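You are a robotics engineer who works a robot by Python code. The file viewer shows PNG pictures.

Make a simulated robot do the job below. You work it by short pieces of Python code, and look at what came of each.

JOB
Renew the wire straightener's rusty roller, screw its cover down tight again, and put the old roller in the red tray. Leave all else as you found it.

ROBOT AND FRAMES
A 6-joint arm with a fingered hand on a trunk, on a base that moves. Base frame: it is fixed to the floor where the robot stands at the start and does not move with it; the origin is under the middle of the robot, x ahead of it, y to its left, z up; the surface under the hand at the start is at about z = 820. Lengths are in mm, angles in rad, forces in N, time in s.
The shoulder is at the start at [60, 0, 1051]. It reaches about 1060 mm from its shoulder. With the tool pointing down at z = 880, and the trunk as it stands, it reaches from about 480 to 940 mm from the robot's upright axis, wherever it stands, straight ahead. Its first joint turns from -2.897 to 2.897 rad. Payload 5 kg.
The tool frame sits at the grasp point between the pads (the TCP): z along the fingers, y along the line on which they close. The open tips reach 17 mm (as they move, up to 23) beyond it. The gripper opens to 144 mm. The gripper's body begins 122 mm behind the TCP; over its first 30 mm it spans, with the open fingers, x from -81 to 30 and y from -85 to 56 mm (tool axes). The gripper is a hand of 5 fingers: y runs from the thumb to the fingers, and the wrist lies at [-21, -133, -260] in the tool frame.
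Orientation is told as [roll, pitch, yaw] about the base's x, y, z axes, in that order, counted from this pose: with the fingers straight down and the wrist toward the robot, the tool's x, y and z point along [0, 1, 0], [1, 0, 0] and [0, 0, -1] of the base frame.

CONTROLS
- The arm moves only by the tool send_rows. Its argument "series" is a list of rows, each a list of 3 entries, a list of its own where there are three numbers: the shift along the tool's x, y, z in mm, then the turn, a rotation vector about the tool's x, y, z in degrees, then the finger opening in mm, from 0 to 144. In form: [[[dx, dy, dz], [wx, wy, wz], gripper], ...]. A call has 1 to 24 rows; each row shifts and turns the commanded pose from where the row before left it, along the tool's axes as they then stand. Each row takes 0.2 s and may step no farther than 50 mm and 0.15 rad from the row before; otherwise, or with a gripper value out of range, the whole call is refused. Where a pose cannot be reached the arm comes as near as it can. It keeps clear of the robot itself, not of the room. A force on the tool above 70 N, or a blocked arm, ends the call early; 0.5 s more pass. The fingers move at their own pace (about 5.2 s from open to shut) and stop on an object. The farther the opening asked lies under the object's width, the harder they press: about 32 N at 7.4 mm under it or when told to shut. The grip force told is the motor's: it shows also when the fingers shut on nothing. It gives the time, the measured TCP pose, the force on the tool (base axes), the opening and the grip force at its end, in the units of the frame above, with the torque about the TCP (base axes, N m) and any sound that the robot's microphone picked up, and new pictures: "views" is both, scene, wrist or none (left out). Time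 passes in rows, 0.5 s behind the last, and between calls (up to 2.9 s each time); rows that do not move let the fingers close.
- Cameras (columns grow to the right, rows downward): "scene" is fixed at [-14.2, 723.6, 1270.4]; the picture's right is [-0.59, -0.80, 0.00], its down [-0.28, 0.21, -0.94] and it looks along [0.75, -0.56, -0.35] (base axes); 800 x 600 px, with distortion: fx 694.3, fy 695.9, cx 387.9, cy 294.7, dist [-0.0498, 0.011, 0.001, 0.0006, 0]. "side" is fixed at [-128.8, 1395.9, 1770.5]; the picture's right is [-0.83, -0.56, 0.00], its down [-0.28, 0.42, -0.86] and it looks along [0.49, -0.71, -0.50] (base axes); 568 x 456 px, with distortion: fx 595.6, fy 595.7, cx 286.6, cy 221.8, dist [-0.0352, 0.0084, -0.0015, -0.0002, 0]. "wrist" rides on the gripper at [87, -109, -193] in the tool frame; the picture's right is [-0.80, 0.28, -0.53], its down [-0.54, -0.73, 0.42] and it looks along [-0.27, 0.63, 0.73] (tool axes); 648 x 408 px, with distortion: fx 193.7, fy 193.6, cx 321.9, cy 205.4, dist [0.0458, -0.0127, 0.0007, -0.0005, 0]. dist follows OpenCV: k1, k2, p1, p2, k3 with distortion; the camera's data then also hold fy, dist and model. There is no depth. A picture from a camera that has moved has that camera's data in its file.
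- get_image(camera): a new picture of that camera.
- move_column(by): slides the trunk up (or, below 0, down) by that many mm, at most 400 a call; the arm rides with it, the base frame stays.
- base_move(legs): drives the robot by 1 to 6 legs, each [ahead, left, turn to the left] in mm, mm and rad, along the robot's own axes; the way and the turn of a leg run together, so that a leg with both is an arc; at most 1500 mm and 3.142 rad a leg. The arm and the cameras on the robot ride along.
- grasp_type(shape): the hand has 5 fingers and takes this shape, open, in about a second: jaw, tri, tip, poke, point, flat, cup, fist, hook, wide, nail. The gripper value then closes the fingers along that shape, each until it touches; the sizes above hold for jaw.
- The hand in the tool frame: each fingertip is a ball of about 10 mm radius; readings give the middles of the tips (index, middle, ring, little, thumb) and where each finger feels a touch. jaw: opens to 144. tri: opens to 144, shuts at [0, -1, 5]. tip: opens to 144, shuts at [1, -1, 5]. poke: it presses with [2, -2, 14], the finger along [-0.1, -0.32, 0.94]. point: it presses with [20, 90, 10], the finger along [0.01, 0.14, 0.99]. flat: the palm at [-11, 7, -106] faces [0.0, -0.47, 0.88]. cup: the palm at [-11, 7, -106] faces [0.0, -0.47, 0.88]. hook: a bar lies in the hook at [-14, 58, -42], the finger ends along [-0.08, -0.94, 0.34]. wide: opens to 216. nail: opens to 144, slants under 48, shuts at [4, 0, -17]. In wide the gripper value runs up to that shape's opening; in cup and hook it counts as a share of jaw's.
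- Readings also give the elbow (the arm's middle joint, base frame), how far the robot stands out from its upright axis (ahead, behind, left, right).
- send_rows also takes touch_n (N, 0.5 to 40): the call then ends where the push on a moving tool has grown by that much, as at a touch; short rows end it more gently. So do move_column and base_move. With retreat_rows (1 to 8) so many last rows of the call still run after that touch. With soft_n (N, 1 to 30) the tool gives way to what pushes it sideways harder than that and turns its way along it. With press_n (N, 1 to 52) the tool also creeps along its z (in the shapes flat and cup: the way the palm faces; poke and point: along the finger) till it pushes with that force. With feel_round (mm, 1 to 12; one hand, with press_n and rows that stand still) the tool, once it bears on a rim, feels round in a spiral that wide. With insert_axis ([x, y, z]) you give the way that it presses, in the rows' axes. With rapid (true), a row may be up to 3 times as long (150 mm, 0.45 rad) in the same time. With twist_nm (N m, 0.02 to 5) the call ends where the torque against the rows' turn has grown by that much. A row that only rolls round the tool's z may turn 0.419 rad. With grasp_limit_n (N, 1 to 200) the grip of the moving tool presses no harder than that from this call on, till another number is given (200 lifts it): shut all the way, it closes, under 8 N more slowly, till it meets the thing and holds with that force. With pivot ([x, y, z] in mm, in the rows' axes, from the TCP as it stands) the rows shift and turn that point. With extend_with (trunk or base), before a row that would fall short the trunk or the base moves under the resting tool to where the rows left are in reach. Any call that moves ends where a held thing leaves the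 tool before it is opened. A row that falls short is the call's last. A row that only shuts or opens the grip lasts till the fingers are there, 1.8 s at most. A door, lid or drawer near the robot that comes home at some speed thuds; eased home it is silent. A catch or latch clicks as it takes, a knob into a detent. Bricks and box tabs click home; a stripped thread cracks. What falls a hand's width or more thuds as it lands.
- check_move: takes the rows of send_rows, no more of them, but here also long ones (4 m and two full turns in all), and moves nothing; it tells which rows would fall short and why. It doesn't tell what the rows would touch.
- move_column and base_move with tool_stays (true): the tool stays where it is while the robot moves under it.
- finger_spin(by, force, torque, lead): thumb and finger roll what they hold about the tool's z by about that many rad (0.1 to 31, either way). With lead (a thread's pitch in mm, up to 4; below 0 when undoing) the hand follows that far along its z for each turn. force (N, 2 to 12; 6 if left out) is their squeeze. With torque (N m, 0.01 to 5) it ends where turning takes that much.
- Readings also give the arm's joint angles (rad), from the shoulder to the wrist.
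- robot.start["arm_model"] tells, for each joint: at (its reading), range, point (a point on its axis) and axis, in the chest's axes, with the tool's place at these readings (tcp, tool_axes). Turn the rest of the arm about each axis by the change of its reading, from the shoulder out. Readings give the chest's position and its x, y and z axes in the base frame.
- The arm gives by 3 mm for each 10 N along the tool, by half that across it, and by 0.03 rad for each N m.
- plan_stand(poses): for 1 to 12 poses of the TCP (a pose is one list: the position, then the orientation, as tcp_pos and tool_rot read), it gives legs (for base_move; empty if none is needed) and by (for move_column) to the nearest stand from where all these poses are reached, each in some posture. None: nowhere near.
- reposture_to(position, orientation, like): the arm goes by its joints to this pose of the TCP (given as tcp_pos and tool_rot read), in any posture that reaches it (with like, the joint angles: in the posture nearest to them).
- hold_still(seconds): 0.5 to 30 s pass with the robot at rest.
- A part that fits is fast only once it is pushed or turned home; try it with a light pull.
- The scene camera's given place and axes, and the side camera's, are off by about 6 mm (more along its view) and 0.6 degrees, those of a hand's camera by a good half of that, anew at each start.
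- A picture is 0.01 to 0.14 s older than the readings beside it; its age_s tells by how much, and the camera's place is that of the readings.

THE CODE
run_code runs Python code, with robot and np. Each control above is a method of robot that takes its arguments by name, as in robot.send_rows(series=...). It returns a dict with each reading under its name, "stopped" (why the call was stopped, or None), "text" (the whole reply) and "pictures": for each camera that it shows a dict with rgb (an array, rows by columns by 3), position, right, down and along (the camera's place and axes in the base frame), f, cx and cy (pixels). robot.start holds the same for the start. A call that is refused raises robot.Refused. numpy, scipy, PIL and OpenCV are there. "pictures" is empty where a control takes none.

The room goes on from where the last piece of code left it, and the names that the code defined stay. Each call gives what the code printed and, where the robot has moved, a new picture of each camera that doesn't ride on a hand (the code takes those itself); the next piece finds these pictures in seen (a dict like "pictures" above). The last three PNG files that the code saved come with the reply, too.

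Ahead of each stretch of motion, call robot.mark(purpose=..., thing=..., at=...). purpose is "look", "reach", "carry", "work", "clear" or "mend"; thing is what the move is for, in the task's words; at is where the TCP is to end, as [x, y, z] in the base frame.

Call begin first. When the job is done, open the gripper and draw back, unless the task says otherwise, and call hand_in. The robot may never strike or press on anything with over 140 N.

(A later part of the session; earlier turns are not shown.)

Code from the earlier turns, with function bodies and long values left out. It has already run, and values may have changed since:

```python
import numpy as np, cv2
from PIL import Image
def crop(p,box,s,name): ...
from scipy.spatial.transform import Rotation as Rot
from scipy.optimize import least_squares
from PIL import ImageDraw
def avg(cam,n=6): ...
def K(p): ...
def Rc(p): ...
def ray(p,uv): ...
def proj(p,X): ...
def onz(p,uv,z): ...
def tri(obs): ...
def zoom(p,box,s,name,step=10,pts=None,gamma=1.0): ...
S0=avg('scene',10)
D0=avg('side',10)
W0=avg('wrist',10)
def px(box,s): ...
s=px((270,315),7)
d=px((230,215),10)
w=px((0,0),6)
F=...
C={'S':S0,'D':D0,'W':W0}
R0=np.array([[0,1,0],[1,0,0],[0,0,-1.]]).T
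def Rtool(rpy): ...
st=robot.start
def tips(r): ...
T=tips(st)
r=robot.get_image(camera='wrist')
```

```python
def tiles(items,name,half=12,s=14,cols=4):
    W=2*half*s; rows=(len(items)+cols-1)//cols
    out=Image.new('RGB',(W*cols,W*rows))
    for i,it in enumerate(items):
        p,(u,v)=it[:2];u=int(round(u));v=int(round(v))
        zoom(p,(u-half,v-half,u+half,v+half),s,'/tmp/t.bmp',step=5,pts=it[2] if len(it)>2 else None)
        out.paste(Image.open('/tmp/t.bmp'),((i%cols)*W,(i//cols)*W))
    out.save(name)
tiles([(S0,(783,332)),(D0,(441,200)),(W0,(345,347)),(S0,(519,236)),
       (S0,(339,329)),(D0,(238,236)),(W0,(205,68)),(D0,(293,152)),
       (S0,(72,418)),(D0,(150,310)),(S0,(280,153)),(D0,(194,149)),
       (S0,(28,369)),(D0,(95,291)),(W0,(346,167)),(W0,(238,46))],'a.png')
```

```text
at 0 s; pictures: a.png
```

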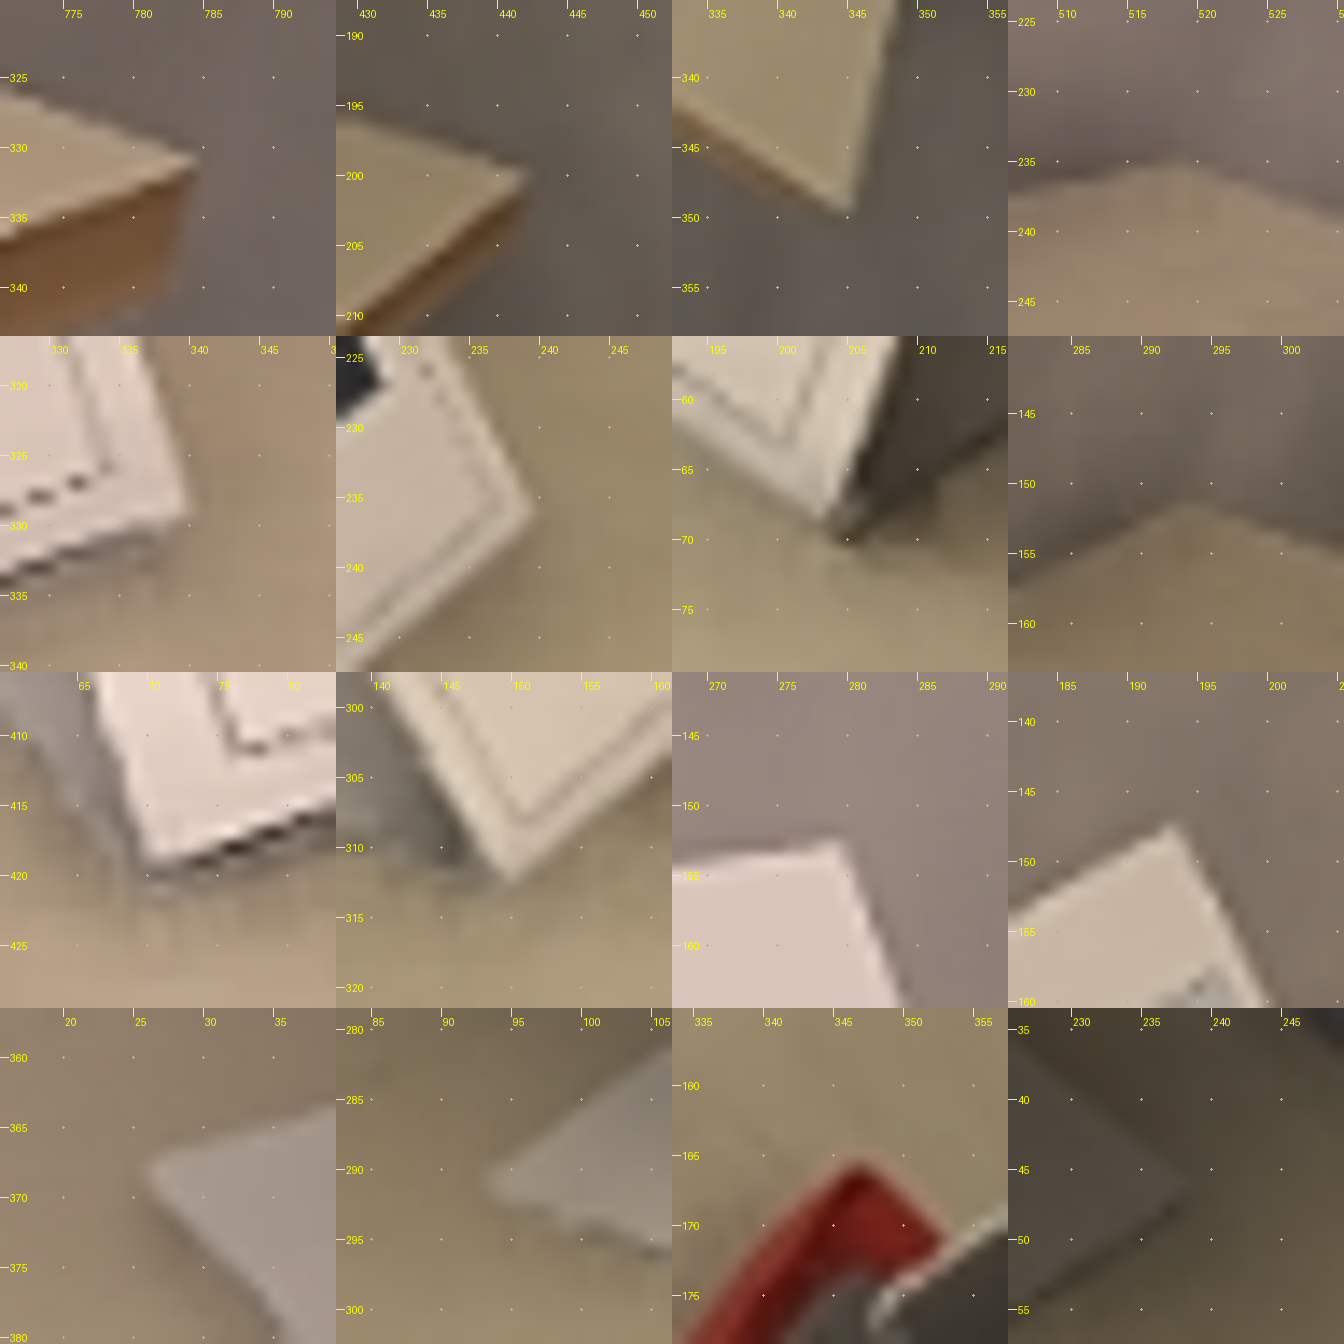

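```python
S0['cam']='S';D0['cam']='D';W0['cam']='W'
s2=px((505,235),8); d2=px((290,60),8)
F['new']['S']=s2(398,809)
F.update({
'tNR':dict(S=(785,330.8),D=(442.6,199.8),W=(345.3,349.8)),
'tFR':dict(S=(519,235),D=(293.5,151.2)),
'cardBR':dict(S=(334.5,326.2),D=(237.2,235.5),W=(200.6,63.7)),
'cardBL':dict(S=(76.2,411.4),D=(151,308.4)),
'cardTR':dict(S=(279.4,152.4),D=(193.3,147.1)),
'cardFoot':dict(S=(25.5,367.8),D=(92.7,291.2)),
'blkNL':dict(S=s2(385,1040),D=d(1204,243),W=w(1146,1122)),
'blkNR':dict(S=s2(657,955),D=d(1331,160),W=w(1346,1250)),
'blkFL':dict(S=s2(119,903),D=d(1020,173),W=w(1309,991)),
'trFL':dict(S=s2(174,187),D=d2(176,913),W=(346.8,165.5)),
'trNL':dict(S=s2(470,325),D=d2(364,993)),
'trNR':dict(S=s2(985,238),D=d2(592,892)),
'trFR':dict(S=s2(668,108),D=d2(400,815)),
})
OBS=[]  # (name, pic, uv, sigma)
for k,v in F.items():
    for c,uv in v.items(): OBS.append((k,C[c],np.array(uv,float),1.0 if k.startswith('tr') else 0.4))
KN=[] # known points (X, pic, uv, sigma)
for i,uv in [(0,(643.5,220.2)),(1,(653.2,218.7)),(2,(662.3,213.2)),(4,(753,245.0))]: KN.append((T[i],S0,np.array(uv),0.8))
for i,uv in [(0,(380.8,162.0)),(4,(431.7,173.3))]: KN.append((T[i],D0,np.array(uv),0.7))
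for i,uv in [(0,(329.3,197.1)),(1,(341.3,206.2)),(2,(356,212.3))]: KN.append((T[i],W0,np.array(uv),0.6))
COR={c:np.zeros(6) for c in 'SDW'}
def corr(p,c=None):
    c=COR[p['cam']] if c is None else c
    R=Rc(p); q=dict(p); q['position']=np.array(p['position'])+R.T@c[:3]
    R2=Rot.from_rotvec(np.radians(c[3:])).as_matrix()@R
    q['right'],q['down'],q['along']=R2; return q
SAMEZ=[['knobL','knobR'],['pinOld','pinNR','pinFR','cNR','cFR','cFL','cNL'],['tNR','tFR'],['blkNL','blkNR','blkFL'],['trFL','trNL','trNR','trFR'],['cardBR','cardBL']]
PT={}
def bundle(show=True):
    names=sorted({o[0] for o in OBS})
    for n in names:
        if n not in PT: PT[n]=tri([(corr(o[1]),o[2]) for o in OBS if o[0]==n])[0]
    x0=np.concatenate([COR[c] for c in 'SDW']+[PT[n] for n in names])
    pics={id(o[1]):o[1] for o in OBS+KN}
    def res(x):
        cc={c:x[6*i:6*i+6] for i,c in enumerate('SDW')}
        X={n:x[18+3*i:21+3*i] for i,n in enumerate(names)}
        out=[]
        for k,p in pics.items():
            q=corr(p,cc[p['cam']])
            oo=[(X[o[0]],o[2],o[3]) for o in OBS if o[1] is p]+[(o[0],o[2],o[3]) for o in KN if o[1] is p]
            out.append(((proj(q,[o[0] for o in oo])-np.array([o[1] for o in oo]))/np.array([o[2] for o in oo])[:,None]).ravel())
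        for c in 'SD': out.append(cc[c]/[4,4,7,.45,.45,.45])
        out.append(cc['W']/[2.2,2.2,3.5,.25,.25,.25])
        for g in SAMEZ:
            z=np.array([X[n][2] for n in g if n in X]); out.append((z-z.mean())/0.3)
        return np.concatenate(out)
    r=least_squares(res,x0,loss='soft_l1',f_scale=2)
    cov=np.sqrt(np.diag(np.linalg.inv(r.jac.T@r.jac)))
    for i,c in enumerate('SDW'): COR[c]=r.x[6*i:6*i+6]; print(c,COR[c].round(2),cov[6*i:6*i+6].round(2))
    for i,n in enumerate(names):
        PT[n]=r.x[18+3*i:21+3*i]
        if show is True or (show and n in show): print(n,PT[n].round(1),cov[18+3*i:21+3*i].round(1),[(o[1]['cam'],(proj(corr(o[1]),PT[n])[0]-o[2]).round(1).tolist()) for o in OBS if o[0]==n])
    print('KN',[(o[1]['cam'],(proj(corr(o[1]),o[0])[0]-o[2]).round(1).tolist()) for o in KN]); print('cost',r.cost,len(r.fun)-len(r.x))
bundle()
```

```text
S [-3.99  1.84 -0.94  0.29  0.44  0.17] [2.63 1.91 3.29 0.12 0.14 0.14]
D [ 2.21 -2.72 -0.82 -0.08 -0.32  0.01] [3.59 3.5  5.74 0.11 0.12 0.19]
W [-0.28  0.12 -1.11  0.32 -0.15  0.53] [1.03 0.94 1.66 0.16 0.17 0.18]
bNRb [595.7 110.2 822.1] [1.5 1.3 1.3] [('S', [-0.1, -0.1]), ('D', [0.1, 0.1]), ('W', [-0.0, 0.1])]
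blkFL [631.8  16.3 828.4] [1.5 1.2 1.2] [('S', [-0.1, -0.3]), ('D', [-0.1, -0.1]), ('W', [-0.2, 0.3])]
blkNL [562.3  21.2 828.5] [1.3 1.2 1.2] [('S', [0.1, 0.3]), ('D', [0.7, 0.3]), ('W', [0.3, -0.6])]
blkNR [556.8 -45.9 828.5] [1.2 1.1 1.1] [('S', [-0.2, 0.1]), ('D', [0.0, -0.3]), ('W', [-0.0, 0.2])]
cFL [698.7 353.3 869.1] [2.3 2.  1.3] [('S', [-0.1, -0.1]), ('D', [-0.4, -0.7]), ('W', [-0.3, 0.6])]
cFR [678.9 122.  869.2] [1.7 1.4 1.2] [('S', [0.2, 0.1]), ('D', [-0.1, 0.4]), ('W', [0.1, -0.2])]
cNL [625.7 361.  869. ] [2.2 1.9 1.3] [('S', [-0.2, -0.3]), ('D', [0.8, 0.2])]
cNR [609.2 128.1 868.8] [1.5 1.4 1.2] [('S', [0.2, -0.2]), ('D', [0.2, -1.0]), ('W', [-0.2, -0.5])]
cardBL [814.4 602.9 832.7] [3.4 2.6 1.7] [('S', [0.1, 0.1]), ('D', [-0.2, -0.1])]
cardBR [852.4 202.9 832.6] [2.4 1.8 1.6] [('S', [0.1, -0.0]), ('D', [0.0, 0.1]), ('W', [0.0, -0.1])]
cardFoot [1003.5  630.6  823.3] [4.6 3.  2.5] [('S', [-0.0, 0.0]), ('D', [0.0, -0.1])]
cardTR [ 999.6  207.9 1086.9] [4.1 3.1 1.8] [('S', [0.1, -0.1]), ('D', [-0.1, 0.2])]
hL [658.9 281.  871. ] [2.  1.8 1.3] [('S', [-0.1, -0.1]), ('D', [-0.0, -0.0]), ('W', [-0.1, 0.1])]
hR [652.4 200.9 870.8] [1.8 1.6 1.3] [('S', [-0.0, -0.4]), ('D', [-0.1, 0.5]), ('W', [-0.1, 0.2])]
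knobL [640.2 342.2 887.4] [2.1 1.9 1.3] [('S', [0.2, 0.2]), ('D', [-0.1, 0.1]), ('W', [0.1, -0.4])]
knobR [623.1 143.2 887.5] [1.6 1.4 1.2] [('S', [0.1, 0.3]), ('D', [-0.0, -0.1]), ('W', [0.1, -0.3])]
new [593.7 -14.7 852.6] [1.3 1.1 1.2] [('S', [0.0, 0.1]), ('D', [0.2, 0.0]), ('W', [0.1, -0.2])]
pinFR [671.  169.6 869.3] [1.7 1.5 1.2] [('S', [-0.1, 0.2]), ('W', [0.1, 0.2])]
pinNR [631.9 208.  869.2] [1.7 1.6 1.2] [('S', [-0.1, 0.2]), ('D', [-0.0, -0.1]), ('W', [0.0, 0.2])]
pinOld [637.4 277.7 869.2] [1.9 1.7 1.2] [('S', [-0.0, 0.1]), ('D', [-0.2, -0.1]), ('W', [-0.0, 0.2])]
tFR [1082.  -451.2  819.3] [4.5 5.1 1.7] [('S', [0.1, 0.1]), ('D', [-0.2, 0.0])]
tNR [ 432.  -394.3  819.3] [1.1 2.3 1.6] [('S', [-0.1, -0.0]), ('D', [-0.1, -0.0]), ('W', [-0.0, 0.2])]
trFL [ 870.  -247.4  856.5] [4.2 4.  2.6] [('S', [-0.1, -0.1]), ('D', [-0.1, 0.3]), ('W', [0.0, 0.2])]
trFR [ 841.3 -398.3  856.5] [5.6 7.4 2.6] [('S', [0.0, 0.1]), ('D', [-0.0, -0.1])]
trNL [ 759.9 -227.   856.5] [5.  6.2 2.6] [('S', [-0.2, -0.2]), ('D', [0.4, 0.2])]
trNR [ 728.4 -374.9  856.5] [4.9 7.2 2.6] [('S', [-0.0, 0.1]), ('D', [0.0, -0.1])]
KN [('S', [0.2, 0.4]), ('S', [-0.2, 0.4]), ('S', [-0.7, -0.5]), ('S', [0.8, -0.7]), ('D', [-0.1, 0.5]), ('D', [0.0, 0.5]), ('W', [-0.0, -0.1]), ('W', [0.1, 0.1]), ('W', [-0.0, -0.1])]
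cost 26.76109553368307 98
at 0 s; pictures: none, as the robot has not moved
```

```python
LAST=[robot.start]
def show(r):
    LAST[0]=r
    print(r['text'])
    return r
def cur():
    r=LAST[0]; return np.array(r['tcp_pos'],float),Rtool(r['tool_rot'])
def rows_from(poses,grips,p0=None,Ra=None):
    if p0 is None: p0,Ra=cur()
    rows=[];p=p0;R=Ra
    for (q,Q),g in zip(poses,grips):
        rows.append([[round(float(a),3) for a in R.T@(q-p)],[round(float(a),4) for a in np.degrees(Rot.from_matrix(R.T@Q).as_rotvec())],float(g)]); p=q;R=Q
    return rows
def path(wps,rpy,grip,step=40,rad=40,n=None,gfrom=None,gstart=0.0,rspan=(0,1)):
    """smooth path through way points, corners rounded, eased ends"""
    p0,Ra=cur(); W=[p0]+[np.array(w,float) for w in wps]
    pts=[W[0]]
    for i in range(1,len(W)-1):
        a,b,c=W[i-1],W[i],W[i+1]
        la=np.linalg.norm(a-b);lc=np.linalg.norm(c-b)
        ra=min(rad,la*(.5 if i>1 else .6));rc=min(rad,lc*(.5 if i<len(W)-2 else .6))
        A=b+(a-b)/la*ra;Cc=b+(c-b)/lc*rc
        for t in np.linspace(0,1,15): pts.append((1-t)**2*A+2*t*(1-t)*b+t*t*Cc)
    pts.append(W[-1]);pts=np.array(pts)
    sl=np.r_[0,np.cumsum(np.linalg.norm(np.diff(pts,axis=0),axis=1))];L=sl[-1]
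    Rb=Ra if rpy is None else Rtool(rpy); rv=Rot.from_matrix(Ra.T@Rb).as_rotvec()
    if n is None: n=int(min(24,max(2,np.ceil(L/step*1.33),np.ceil(np.linalg.norm(rv)/(rspan[1]-rspan[0])/.14*1.33))))
    t=(np.arange(n)+.5)/n; v=np.minimum(1,np.minimum(t,1-t)/.25); u=np.cumsum(v)/v.sum()
    poses=[(np.array([np.interp(x*L,sl,pts[:,k]) for k in range(3)]),Ra@Rot.from_rotvec(rv*np.clip((x-rspan[0])/(rspan[1]-rspan[0]),0,1)).as_matrix()) for x in u]
    grips=[grip if (gfrom is None or x>=gstart) else gfrom for x in u]
    return rows_from(poses,grips)
def still(g,n=1): return [[[0,0,0],[0,0,0],float(g)] for i in range(n)]
YAW=-0.086
robot.mark(purpose='reach',thing='right cover knob',at=[623,143,885])
r=show(robot.grasp_type(shape='tip'))
rows=path([[615,120,985],[623,143,930]],[0,0,0.2],60)
print(len(rows)); print(robot.check_move(series=rows)['text'])
p0,Ra=cur()
for kn in [(623,143),(640,342)]:
  for yaw in [-1.2,-.8,-.4,0,.4,.8,1.2,1.6,2.0]:
    print(kn,yaw,robot.check_move(series=rows_from([(np.array([*kn,885.]),Rtool([0,0,0.2])),(np.array([*kn,885.]),Rtool([0,0,yaw]))],[60,60]))['text'][:200])
```

```text
clock: 0.9
tcp_pos: [490.9, -178.5, 1011.6]
tool_rot: [-0.001, -0.002, -0.002]
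contact_force: [-0.4, 1.5, 0.3]
moment: [0.01, -0.01, -0.03]
grip_width: 140.0
grip_force: 0.0
shape: tip
fingertips: [[0.8, 75.6, 6.0], [-13.3, -5.6, -60.4], [-36.3, -9.9, -75.5], [-51.5, -13.3, -79.1], [-0.3, -82.6, 2.7]]
joint angles: [0.588, -0.202, 0.0, 2.197, 0.367, 0.777, -1.155]
elbow: [31.0, 17.4, 1406.0]
trunk travel left (down, up): [-460.0, 130.0]
robot x, y, heading: [-3.2, -1.0, -0.0]
stands out: [580.0, 319.0, 319.0, 319.0]
chest position: [-0.2, 0.0, 1048.7]
chest axes: [[1.0, 0.0, -0.0003], [0.0, 1.0, 0.0], [0.0003, 0.0, 1.0]]
13
every row is in reach
fingertips at the last pose, as now bent (base frame): [[696.0, 161.0, 924.0], [620.0, 131.0, 991.0], [619.0, 107.0, 1007.0], [620.0, 91.0, 1009.0], [541.0, 128.0, 928.0]]
(623, 143) -1.2 every row is in reach
fingertips at the last pose, as now bent (base frame): [[650.0, 74.0, 880.0], [608.0, 144.0, 946.0], [584.0, 141.0, 962.0], [569.0, 138.0, 965.0], [592.0, 222.0, 883.0]]
(623, 143) -0.8 every row is in reach
fingertips at the last pose, as now bent (base frame): [[676.0, 91.0, 880.0], [609.0, 139.0, 946.0], [589.0, 127.0, 962.0], [576.0, 117.0, 965.0], [564.0, 204.0, 883.0]]
(623, 143) -0.4 every row is in reach
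fingertips at the last pose, as now bent (base frame): [[692.0, 116.0, 880.0], [612.0, 134.0, 946.0], [598.0, 115.0, 962.0], [590.0, 101.0, 965.0], [545.0, 177.0, 883.0]]
(623, 143) 0 every row is in reach
fingertips at the last pose, as now bent (base frame): [[698.0, 146.0, 880.0], [617.0, 131.0, 946.0], [611.0, 108.0, 962.0], [609.0, 92.0, 965.0], [539.0, 144.0, 883.0]]
(623, 143) 0.4 every row is in reach
fingertips at the last pose, as now bent (base frame): [[691.0, 175.0, 880.0], [622.0, 130.0, 946.0], [626.0, 107.0, 962.0], [630.0, 91.0, 965.0], [545.0, 112.0, 883.0]]
(623, 143) 0.8 every row is in reach
fingertips at the last pose, as now bent (base frame): [[674.0, 200.0, 880.0], [628.0, 132.0, 946.0], [640.0, 111.0, 962.0], [650.0, 99.0, 965.0], [564.0, 85.0, 883.0]]
(623, 143) 1.2 every row is in reach
fingertips at the last pose, as now bent (base frame): [[648.0, 216.0, 880.0], [632.0, 135.0, 946.0], [652.0, 121.0, 962.0], [666.0, 113.0, 965.0], [592.0, 67.0, 883.0]]
(623, 143) 1.6 every row is in reach
fingertips at the last pose, as now bent (base frame): [[618.0, 220.0, 880.0], [635.0, 140.0, 946.0], [658.0, 134.0, 962.0], [674.0, 133.0, 965.0], [624.0, 61.0, 883.0]]
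(623, 143) 2.0 every row is in reach
fingertips at the last pose, as now bent (base frame): [[589.0, 213.0, 880.0], [636.0, 145.0, 946.0], [659.0, 149.0, 962.0], [675.0, 154.0, 965.0], [657.0, 69.0, 883.0]]
(640, 342) -1.2 every row is in reach
fingertips at the last pose, as now bent (base frame): [[667.0, 273.0, 880.0], [625.0, 343.0, 946.0], [601.0, 340.0, 962.0], [585.0, 337.0, 965.0], [608.0, 421.0, 883.0]]
(640, 342) -0.8 every row is in reach
fingertips at the last pose, as now bent (base frame): [[692.0, 290.0, 880.0], [626.0, 338.0, 946.0], [605.0, 326.0, 962.0], [592.0, 316.0, 965.0], [581.0, 403.0, 883.0]]
(640, 342) -0.4 every row is in reach
fingertips at the last pose, as now bent (base frame): [[709.0, 315.0, 880.0], [629.0, 333.0, 946.0], [615.0, 314.0, 962.0], [606.0, 300.0, 965.0], [562.0, 376.0, 883.0]]
(640, 342) 0 every row is in reach
fingertips at the last pose, as now bent (base frame): [[714.0, 345.0, 880.0], [634.0, 330.0, 946.0], [628.0, 307.0, 962.0], [626.0, 291.0, 965.0], [555.0, 343.0, 883.0]]
(640, 342) 0.4 every row is in reach
fingertips at the last pose, as now bent (base frame): [[708.0, 374.0, 880.0], [639.0, 329.0, 946.0], [643.0, 306.0, 962.0], [647.0, 290.0, 965.0], [562.0, 311.0, 883.0]]
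(640, 342) 0.8 every row is in reach
fingertips at the last pose, as now bent (base frame): [[691.0, 399.0, 880.0], [644.0, 331.0, 946.0], [657.0, 310.0, 962.0], [667.0, 298.0, 965.0], [581.0, 284.0, 883.0]]
(640, 342) 1.2 every row is in reach
fingertips at the last pose, as now bent (base frame): [[665.0, 415.0, 880.0], [649.0, 334.0, 946.0], [668.0, 320.0, 962.0], [682.0, 312.0, 965.0], [609.0, 266.0, 883.0]]
(640, 342) 1.6 every row is in reach
fingertips at the last pose, as now bent (base frame): [[635.0, 419.0, 880.0], [652.0, 339.0, 946.0], [675.0, 333.0, 962.0], [691.0, 332.0, 965.0], [641.0, 260.0, 883.0]]
(640, 342) 2.0 every row is in reach
fingertips at the last pose, as now bent (base frame): [[606.0, 412.0, 880.0], [652.0, 344.0, 946.0], [676.0, 348.0, 962.0], [691.0, 353.0, 965.0], [673.0, 268.0, 883.0]]
at 1 s; pictures: scene, side
```

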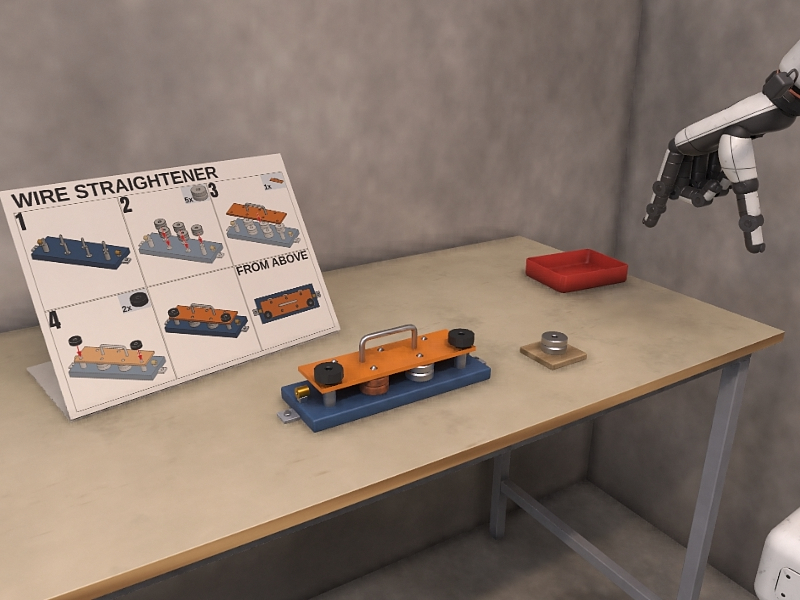

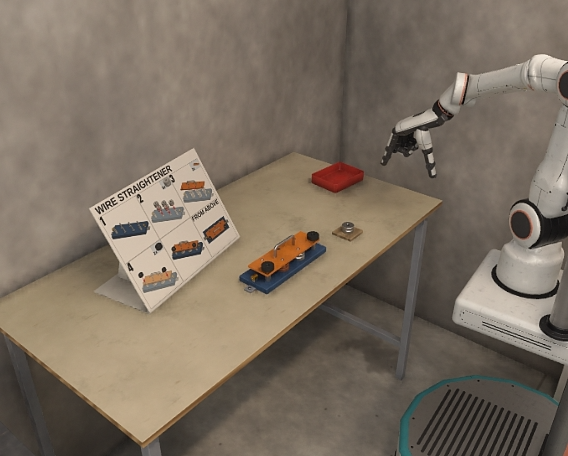

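```python
rows=path([[620,135,975],[623,143,920]],[0,0,0],56)
r=show(robot.send_rows(series=rows))
def snap(n=5):
    out=[]
    for c,k in [('scene','S'),('side','D'),('wrist','W')]:
        p=avg(c,n);p['cam']=k;out.append(p)
    return out
S1,D1,W1=snap(); r1=r
T1=tips(r)
allp=lambda: np.array([v for k,v in PT.items() if not k.startswith(('card','tF','tN'))])
zoom(W1,(60,40,400,330),4.5,'a.png',pts=proj(corr(W1),np.r_[allp(),T1]))
zoom(S1,(400,240,540,380),8,'b.png',pts=proj(corr(S1),np.r_[allp(),T1]))
```

```text
clock: 4.6
tcp_pos: [623.8, 143.8, 921.9]
tool_rot: [-0.001, -0.002, 0.0]
contact_force: [0.4, 0.1, 0.2]
moment: [0.02, -0.02, 0.03]
grip_width: 54.8
grip_force: 0.0
shape: tip
fingertips: [[0.1, 38.1, 4.5], [-12.7, -5.9, -66.8], [-35.2, -9.1, -78.3], [-51.0, -11.7, -88.2], [-0.1, -39.0, 4.4]]
joint angles: [-0.278, 0.152, 0.0, 2.054, -0.606, 0.403, 0.6]
elbow: [148.2, 25.0, 1395.5]
joints allow a turn about the tool's z of: [3.665, 0.0]
trunk travel left (down, up): [-460.0, 130.0]
robot x, y, heading: [-3.2, -1.0, -0.0]
stands out: [695.0, 319.0, 319.0, 319.0]
chest position: [0.7, 1.7, 1051.2]
chest axes: [[1.0, 0.0, -0.0008], [0.0, 1.0, -0.0007], [0.0008, 0.0007, 1.0]]
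at 5 s; pictures: scene, side, a.png, b.png
```

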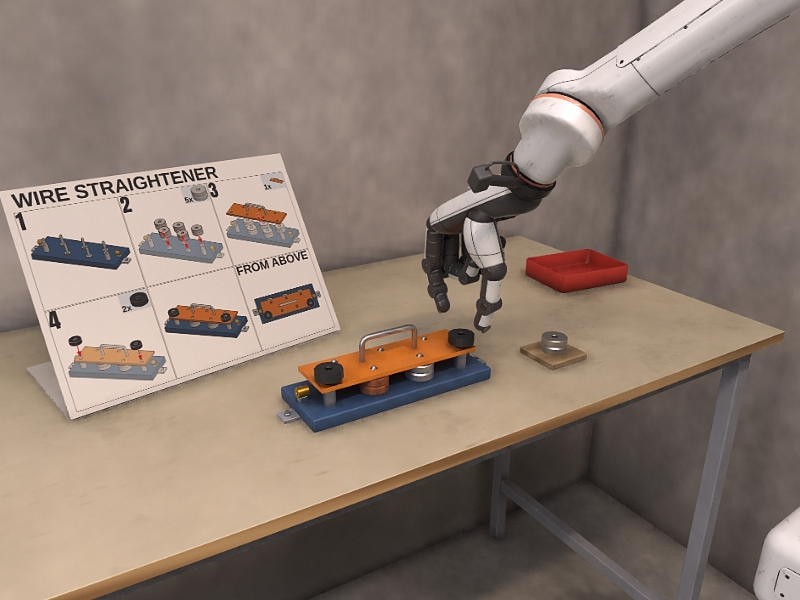

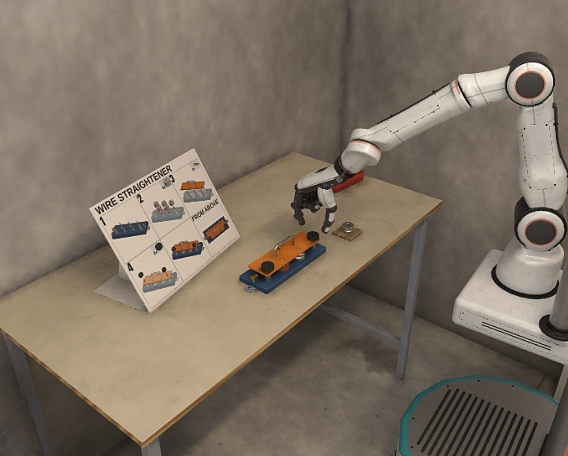

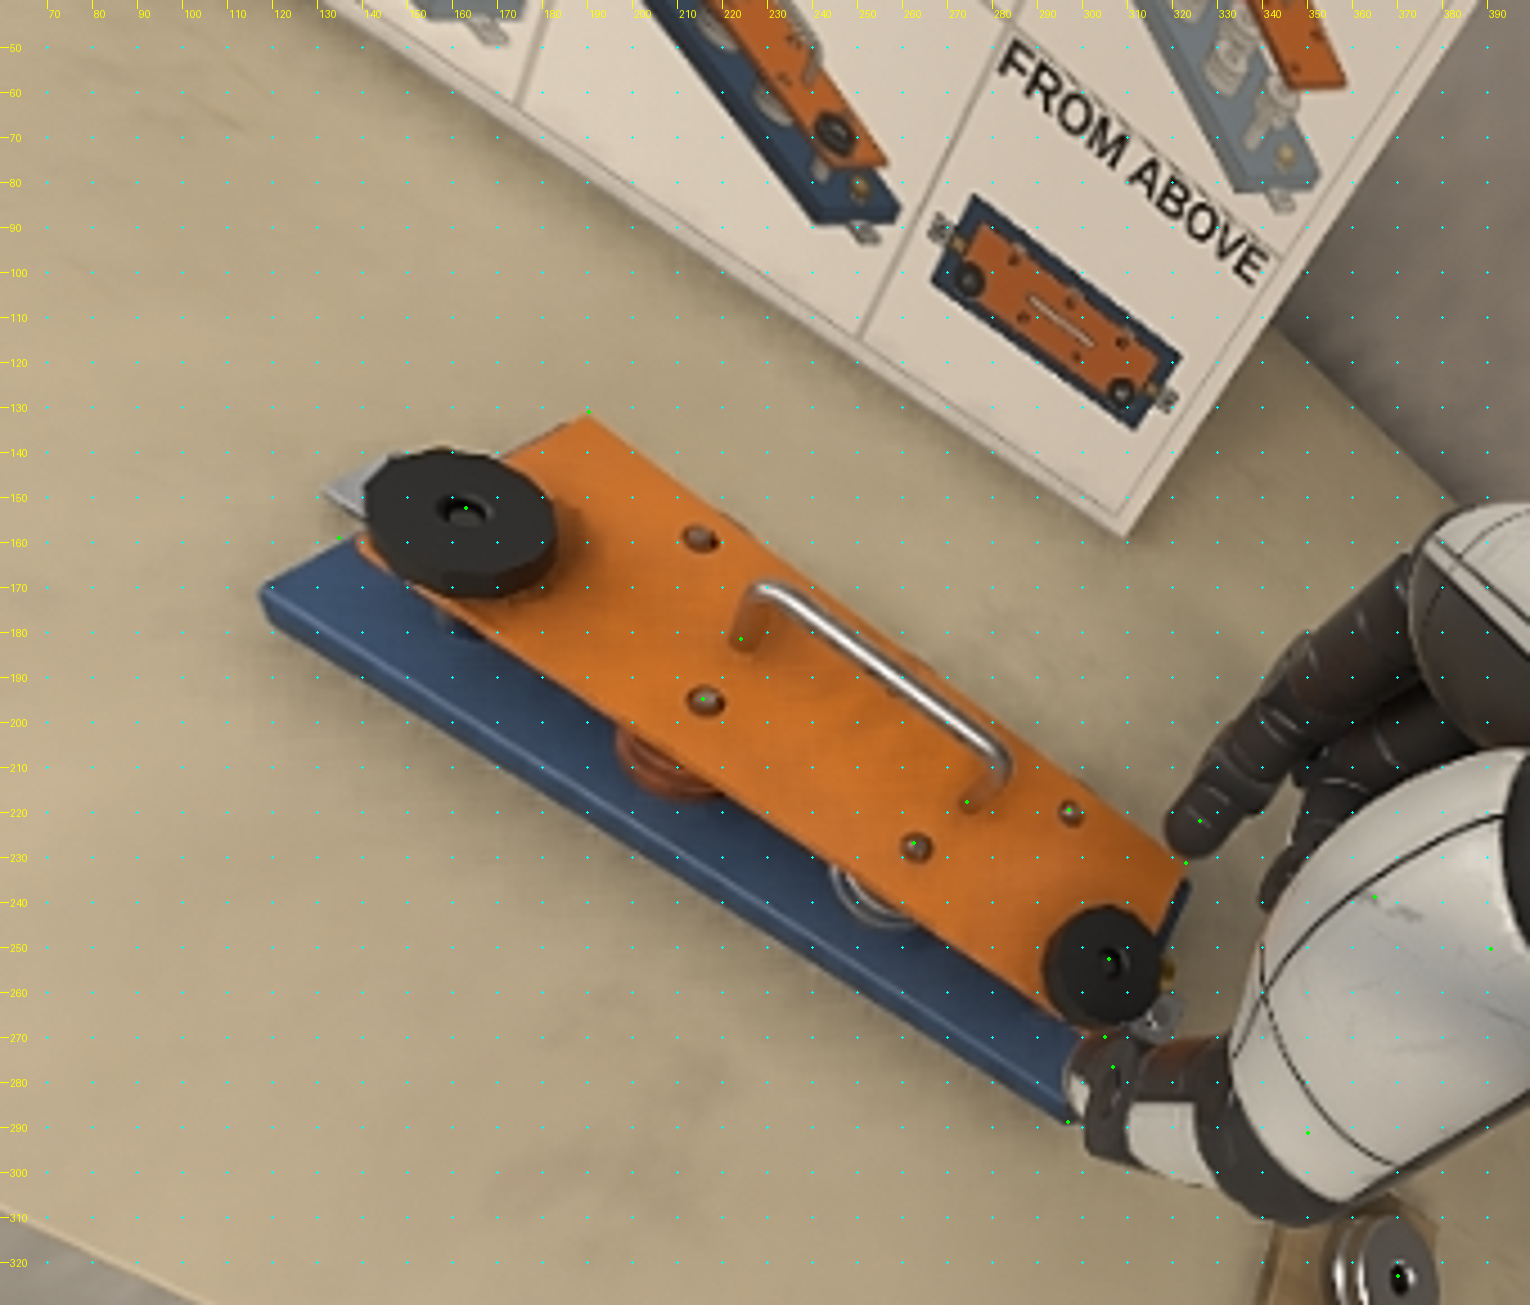

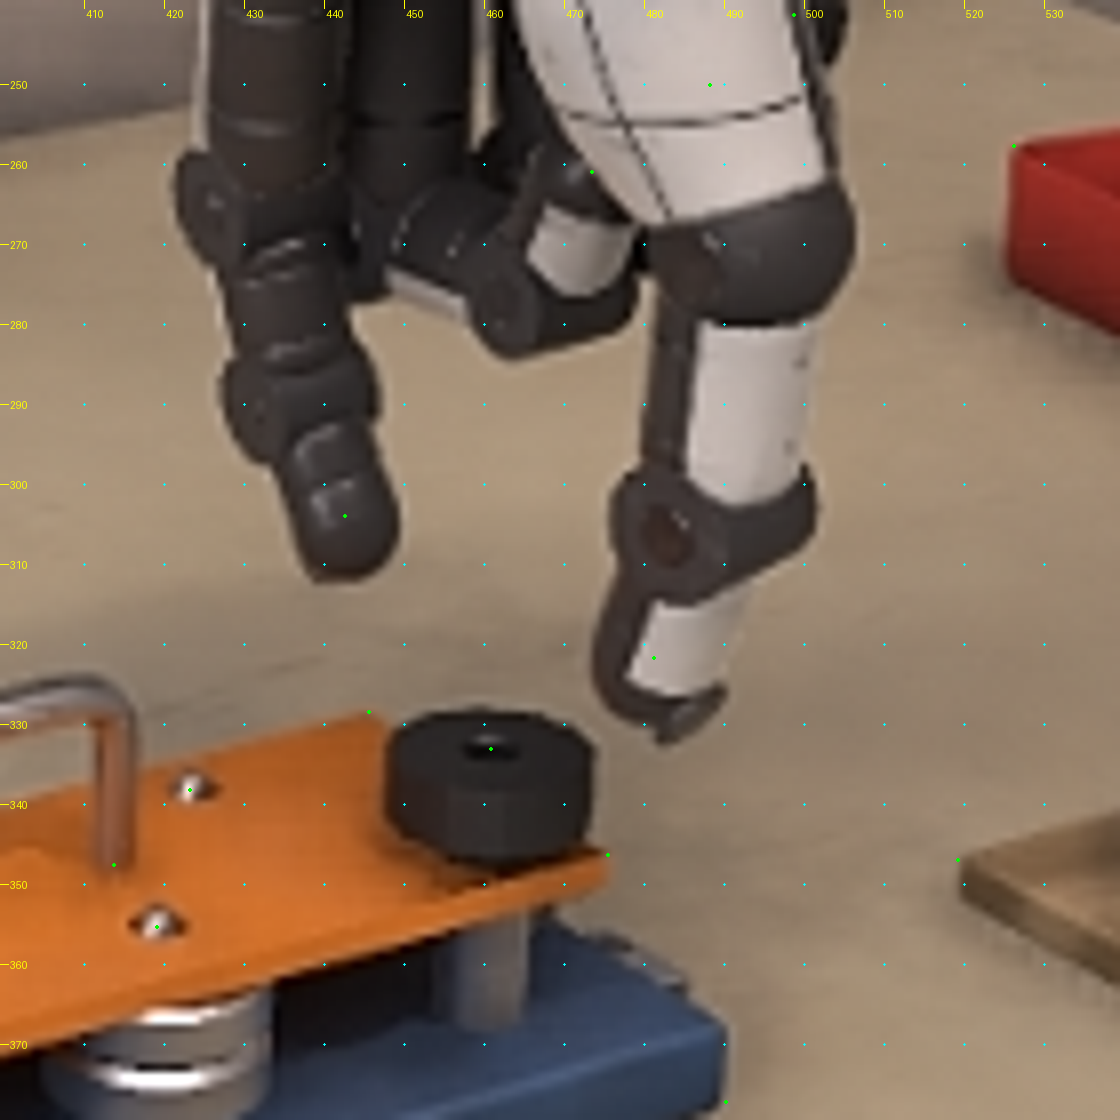

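```python
w1=px((60,40),4.5)
for k,uv in dict(knobL=w1(462,511),knobR=w1(1113,964),pinOld=w1(706,702),pinNR=w1(916,847),pinFR=w1(1071,813),cFL=w1(586,412),pinFL=w1(700,539),cardBR=w1(1117,514),new=w1(1402,1279)).items(): OBS.append((k,W1,np.array(uv),0.4))
OBS.append(('pinFL',S0,np.array(s(448,326)),0.6)); SAMEZ[1].append('pinFL')
KN.append((T1[0],S1,np.array([442.3,304.8]),0.7)); KN.append((T1[4],S1,np.array([481.8,322.2]),0.8)); KN.append((T1[0],W1,np.array(w1(1196,825)),0.6))
OBS=[o for o in OBS if o[0]!='cNL']; PT.pop('cNL')
bundle(['knobL','knobR','pinOld','pinNR','pinFR','pinFL','cFL','cFR','cNR','hL','hR','new','tNR','blkNL'])
def circ(c,r,z,n=24): 
    a=np.linspace(0,2*np.pi,n,endpoint=False); return np.c_[c[0]+r*np.cos(a),c[1]+r*np.sin(a),np.full(n,z)]
it=[]
for k,h in [('knobL',14),('knobR',14),('new',24)]:
    c=PT[k]; pts=np.r_[circ(c,18,c[2]),circ(c,18,c[2]-h),circ(c,4.5,c[2],8)]
    it.append((S0,proj(corr(S0),c-[0,0,8])[0],proj(corr(S0),pts)))
    pw=W1 if k!='new' else W0
    it.append((pw,proj(corr(pw),c-[0,0,8])[0],proj(corr(pw),pts)))
tiles(it[0::2]+it[1::2],'a.png',half=25,s=10,cols=3)
```

```text
S [-1.65  2.02  0.91  0.25  0.53  0.16] [2.01 1.82 1.76 0.11 0.12 0.08]
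D [ 3.57 -3.42  1.96 -0.08 -0.28  0.  ] [3.52 3.46 3.86 0.12 0.12 0.11]
W [ 0.7  -0.29  0.65  0.33 -0.    0.53] [0.71 0.76 1.21 0.13 0.11 0.05]
blkNL [562.6  20.6 829.1] [0.9 0.9 0.9] [('S', [0.0, 0.3]), ('D', [0.7, 0.3]), ('W', [0.2, -0.6])]
cFL [698.4 352.4 869.8] [1.1 0.8 1. ] [('S', [-0.3, -0.1]), ('D', [-0.3, -0.6]), ('W', [-0.7, 0.4]), ('W', [0.3, 0.2])]
cFR [678.9 121.2 869.8] [1.1 0.9 0.9] [('S', [0.2, 0.1]), ('D', [-0.1, 0.4]), ('W', [0.1, -0.3])]
cNR [609.4 127.3 869.4] [1.  0.9 0.9] [('S', [0.2, -0.3]), ('D', [0.2, -1.0]), ('W', [-0.2, -0.5])]
hL [658.9 279.8 871.5] [1.1 0.8 1. ] [('S', [-0.1, -0.1]), ('D', [0.0, -0.0]), ('W', [-0.1, 0.2])]
hR [652.5 199.9 871.3] [1.  0.8 1. ] [('S', [-0.1, -0.4]), ('D', [-0.1, 0.5]), ('W', [-0.1, 0.2])]
knobL [639.9 341.1 887.9] [1.  0.8 1. ] [('S', [0.2, 0.2]), ('D', [0.1, 0.1]), ('W', [-0.2, -0.3]), ('W', [0.3, -0.2])]
knobR [623.2 142.1 888. ] [0.9 0.8 0.9] [('S', [0.3, 0.2]), ('D', [0.1, -0.1]), ('W', [0.2, -0.1]), ('W', [-0.2, -0.2])]
new [594.2 -15.3 853.1] [0.9 0.9 0.9] [('S', [-0.1, -0.0]), ('D', [0.1, 0.0]), ('W', [0.2, -0.2]), ('W', [-0.2, 0.2])]
pinFL [682.6 307.6 869.8] [1.1 0.8 1. ] [('W', [0.1, -0.1]), ('S', [0.2, 0.4])]
pinFR [671.  168.6 869.9] [1.  0.8 0.9] [('S', [-0.0, 0.2]), ('W', [0.1, 0.2]), ('W', [-0.1, -0.1])]
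pinNR [631.9 206.9 869.8] [0.9 0.8 0.9] [('S', [-0.1, 0.1]), ('D', [0.1, -0.1]), ('W', [0.0, 0.2]), ('W', [-0.1, -0.1])]
pinOld [637.6 276.4 869.8] [1.  0.8 0.9] [('S', [0.0, -0.0]), ('D', [-0.1, -0.2]), ('W', [0.1, 0.3]), ('W', [-0.3, -0.1])]
tNR [ 432.8 -393.   820.2] [1.1 1.8 1.4] [('S', [-0.2, -0.1]), ('D', [-0.3, -0.0]), ('W', [0.0, 0.3])]
KN [('S', [0.3, 0.7]), ('S', [-0.0, 0.6]), ('S', [-0.5, -0.3]), ('S', [1.1, -0.5]), ('D', [-0.1, 0.6]), ('D', [0.2, 0.7]), ('W', [-0.2, 0.1]), ('W', [0.1, 0.4]), ('W', [0.0, 0.2]), ('S', [-0.2, -0.4]), ('S', [-1.0, -0.0]), ('W', [0.6, -0.5])]
cost 31.326613822864623 120
at 5 s; pictures: a.png
```

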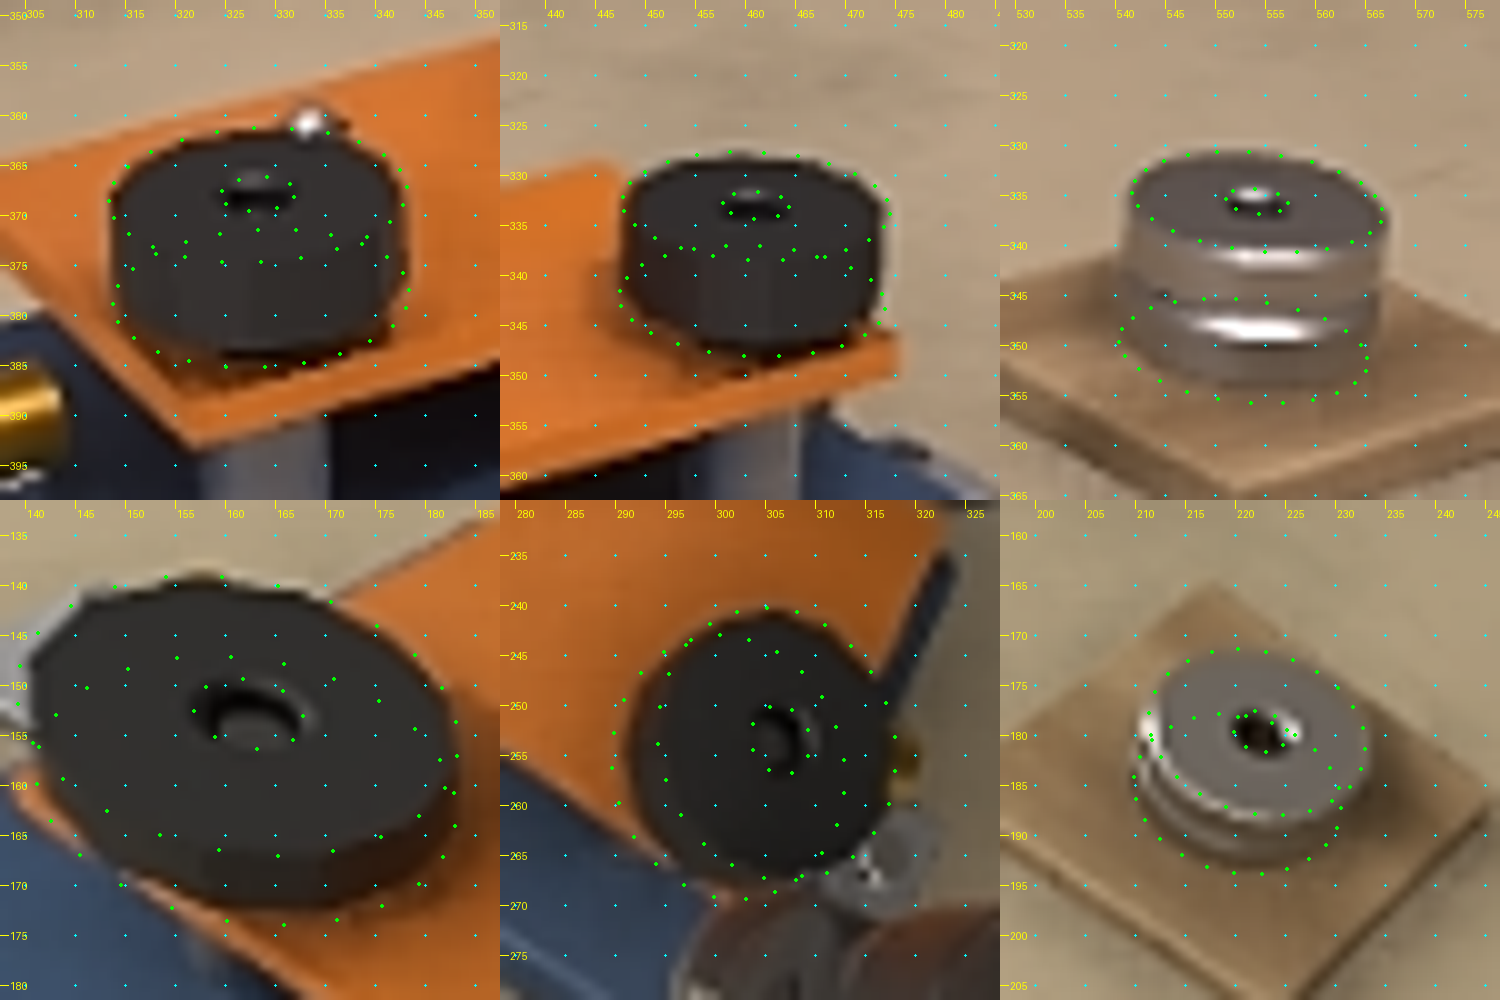

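```python
def brief(r):
    LAST[0]=r
    skip=('elbow','trunk','robot x','stands','chest')
    print(' | '.join(l for l in r['text'].split('\n') if not l.startswith(skip+('fingertips',))), '| tips',r['fingertips'][0],r['fingertips'][1],r['fingertips'][4],'| stopped',r['stopped'])
    return r
robot.mark(purpose='reach',thing='right cover knob',at=[623.6,142.1,888])
r=brief(robot.send_rows(series=path([[623.6,142.1,888]],[0,0,0],56,n=4)))
S2,D2,W2=snap(3);T2=tips(r)
def view(X,pts=None,half=45,s=8,name='a.png',n=3):
    a,b,c=snap(n)
    tiles([(p,proj(corr(p),X)[0])+((proj(corr(p),pts),) if pts is not None else ()) for p in (a,c)],name,half=half,s=s,cols=2)
    return a,b,c
_=view(PT['knobR'],T2)
```

```text
clock: 5.9 | tcp_pos: [622.6, 142.3, 886.7] | tool_rot: [-0.001, 0.0, 0.0] | contact_force: [0.6, -0.4, 0.2] | moment: [-0.02, 0.02, 0.02] | grip_width: 54.8 | grip_force: 0.0 | shape: tip | joint angles: [-0.274, 0.204, 0.0, 2.084, -0.716, 0.321, 0.756] | joints allow a turn about the tool's z of: [3.665, 0.0] | tips [0.1, 38.1, 4.5] [-12.7, -5.9, -66.8] [-0.1, -39.0, 4.4] | stopped None
at 6 s; pictures: scene, side, a.png
```

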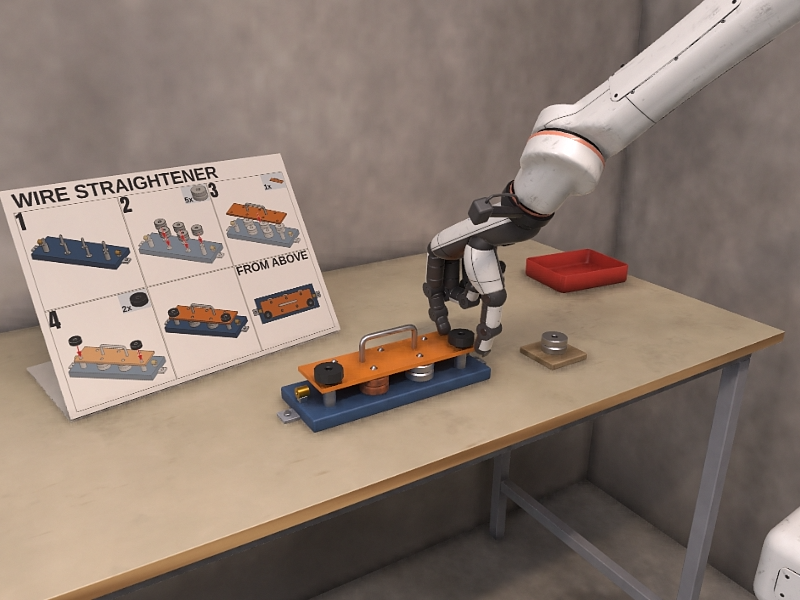

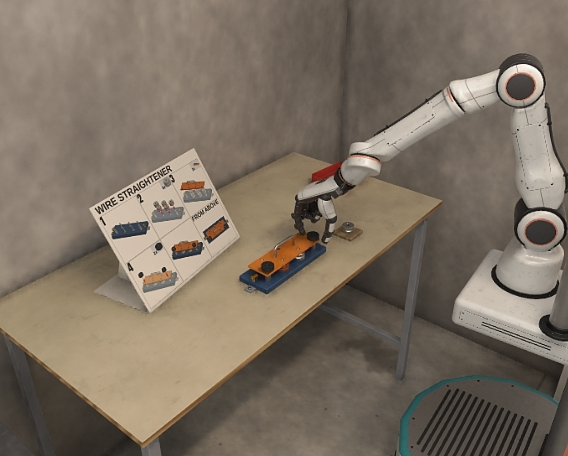

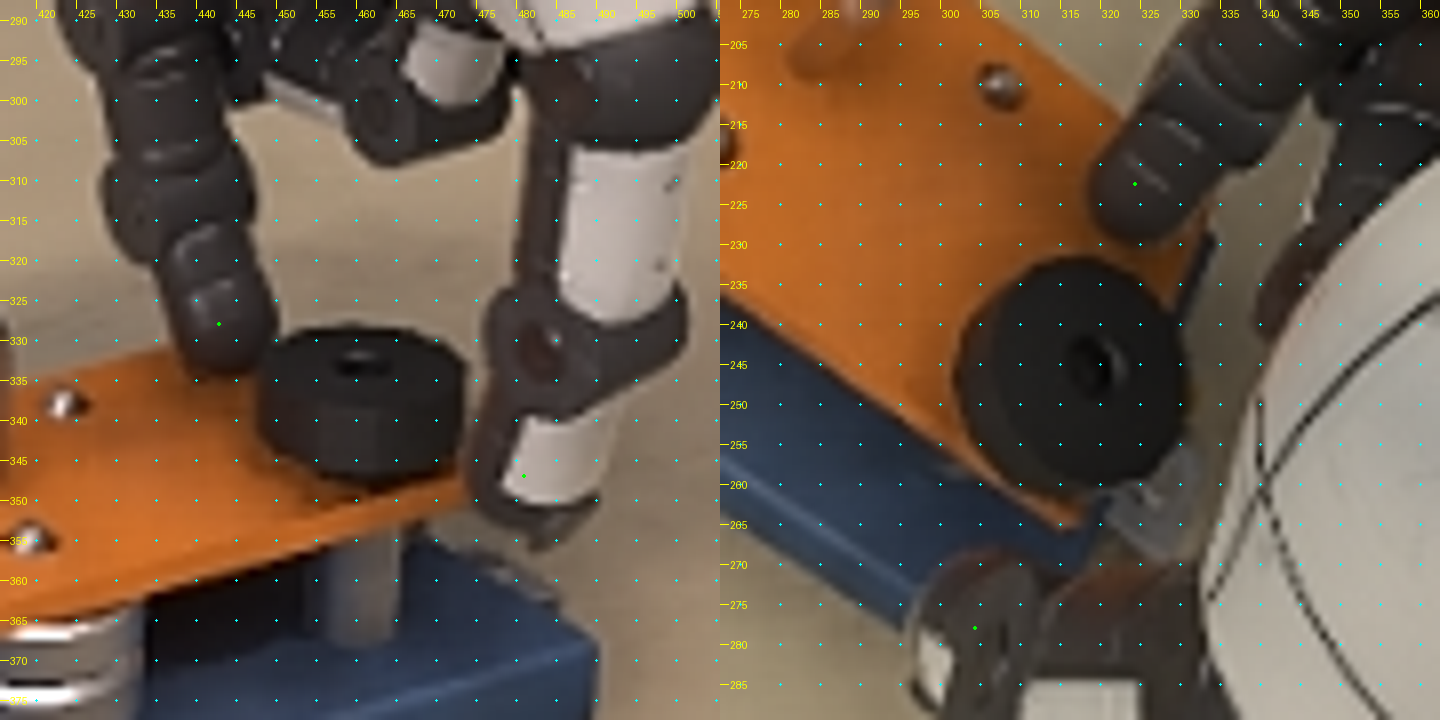

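```python
robot.mark(purpose='work',thing='right cover knob (unscrew)',at=[623,142,890])
r=brief(robot.finger_spin(by=-6.28,force=8,lead=-1.5))
_=view(PT['knobR'],np.r_[tips(r),[PT['knobR']]])
```

```text
clock: 67.1 | tcp_pos: [624.9, 141.6, 888.5] | tool_rot: [-0.025, 0.001, -2.096] | contact_force: [-0.4, 0.8, 0.2] | mean force: [0.18, -0.01, 0.04] | moment: [-0.04, 0.01, -0.04] | grip_width: 42.6 | grip_force: 0.0 | shape: tip | joint angles: [-0.403, 0.78, 0.0, 1.189, -1.084, 2.122, 1.806] | fingers rolled: -6.283 | strokes: 7 | tips [0.0, 32.8, 6.0] [-12.2, -4.7, -69.6] [0.0, -33.7, 3.8] | stopped None
at 67 s; pictures: scene, side, a.png
```

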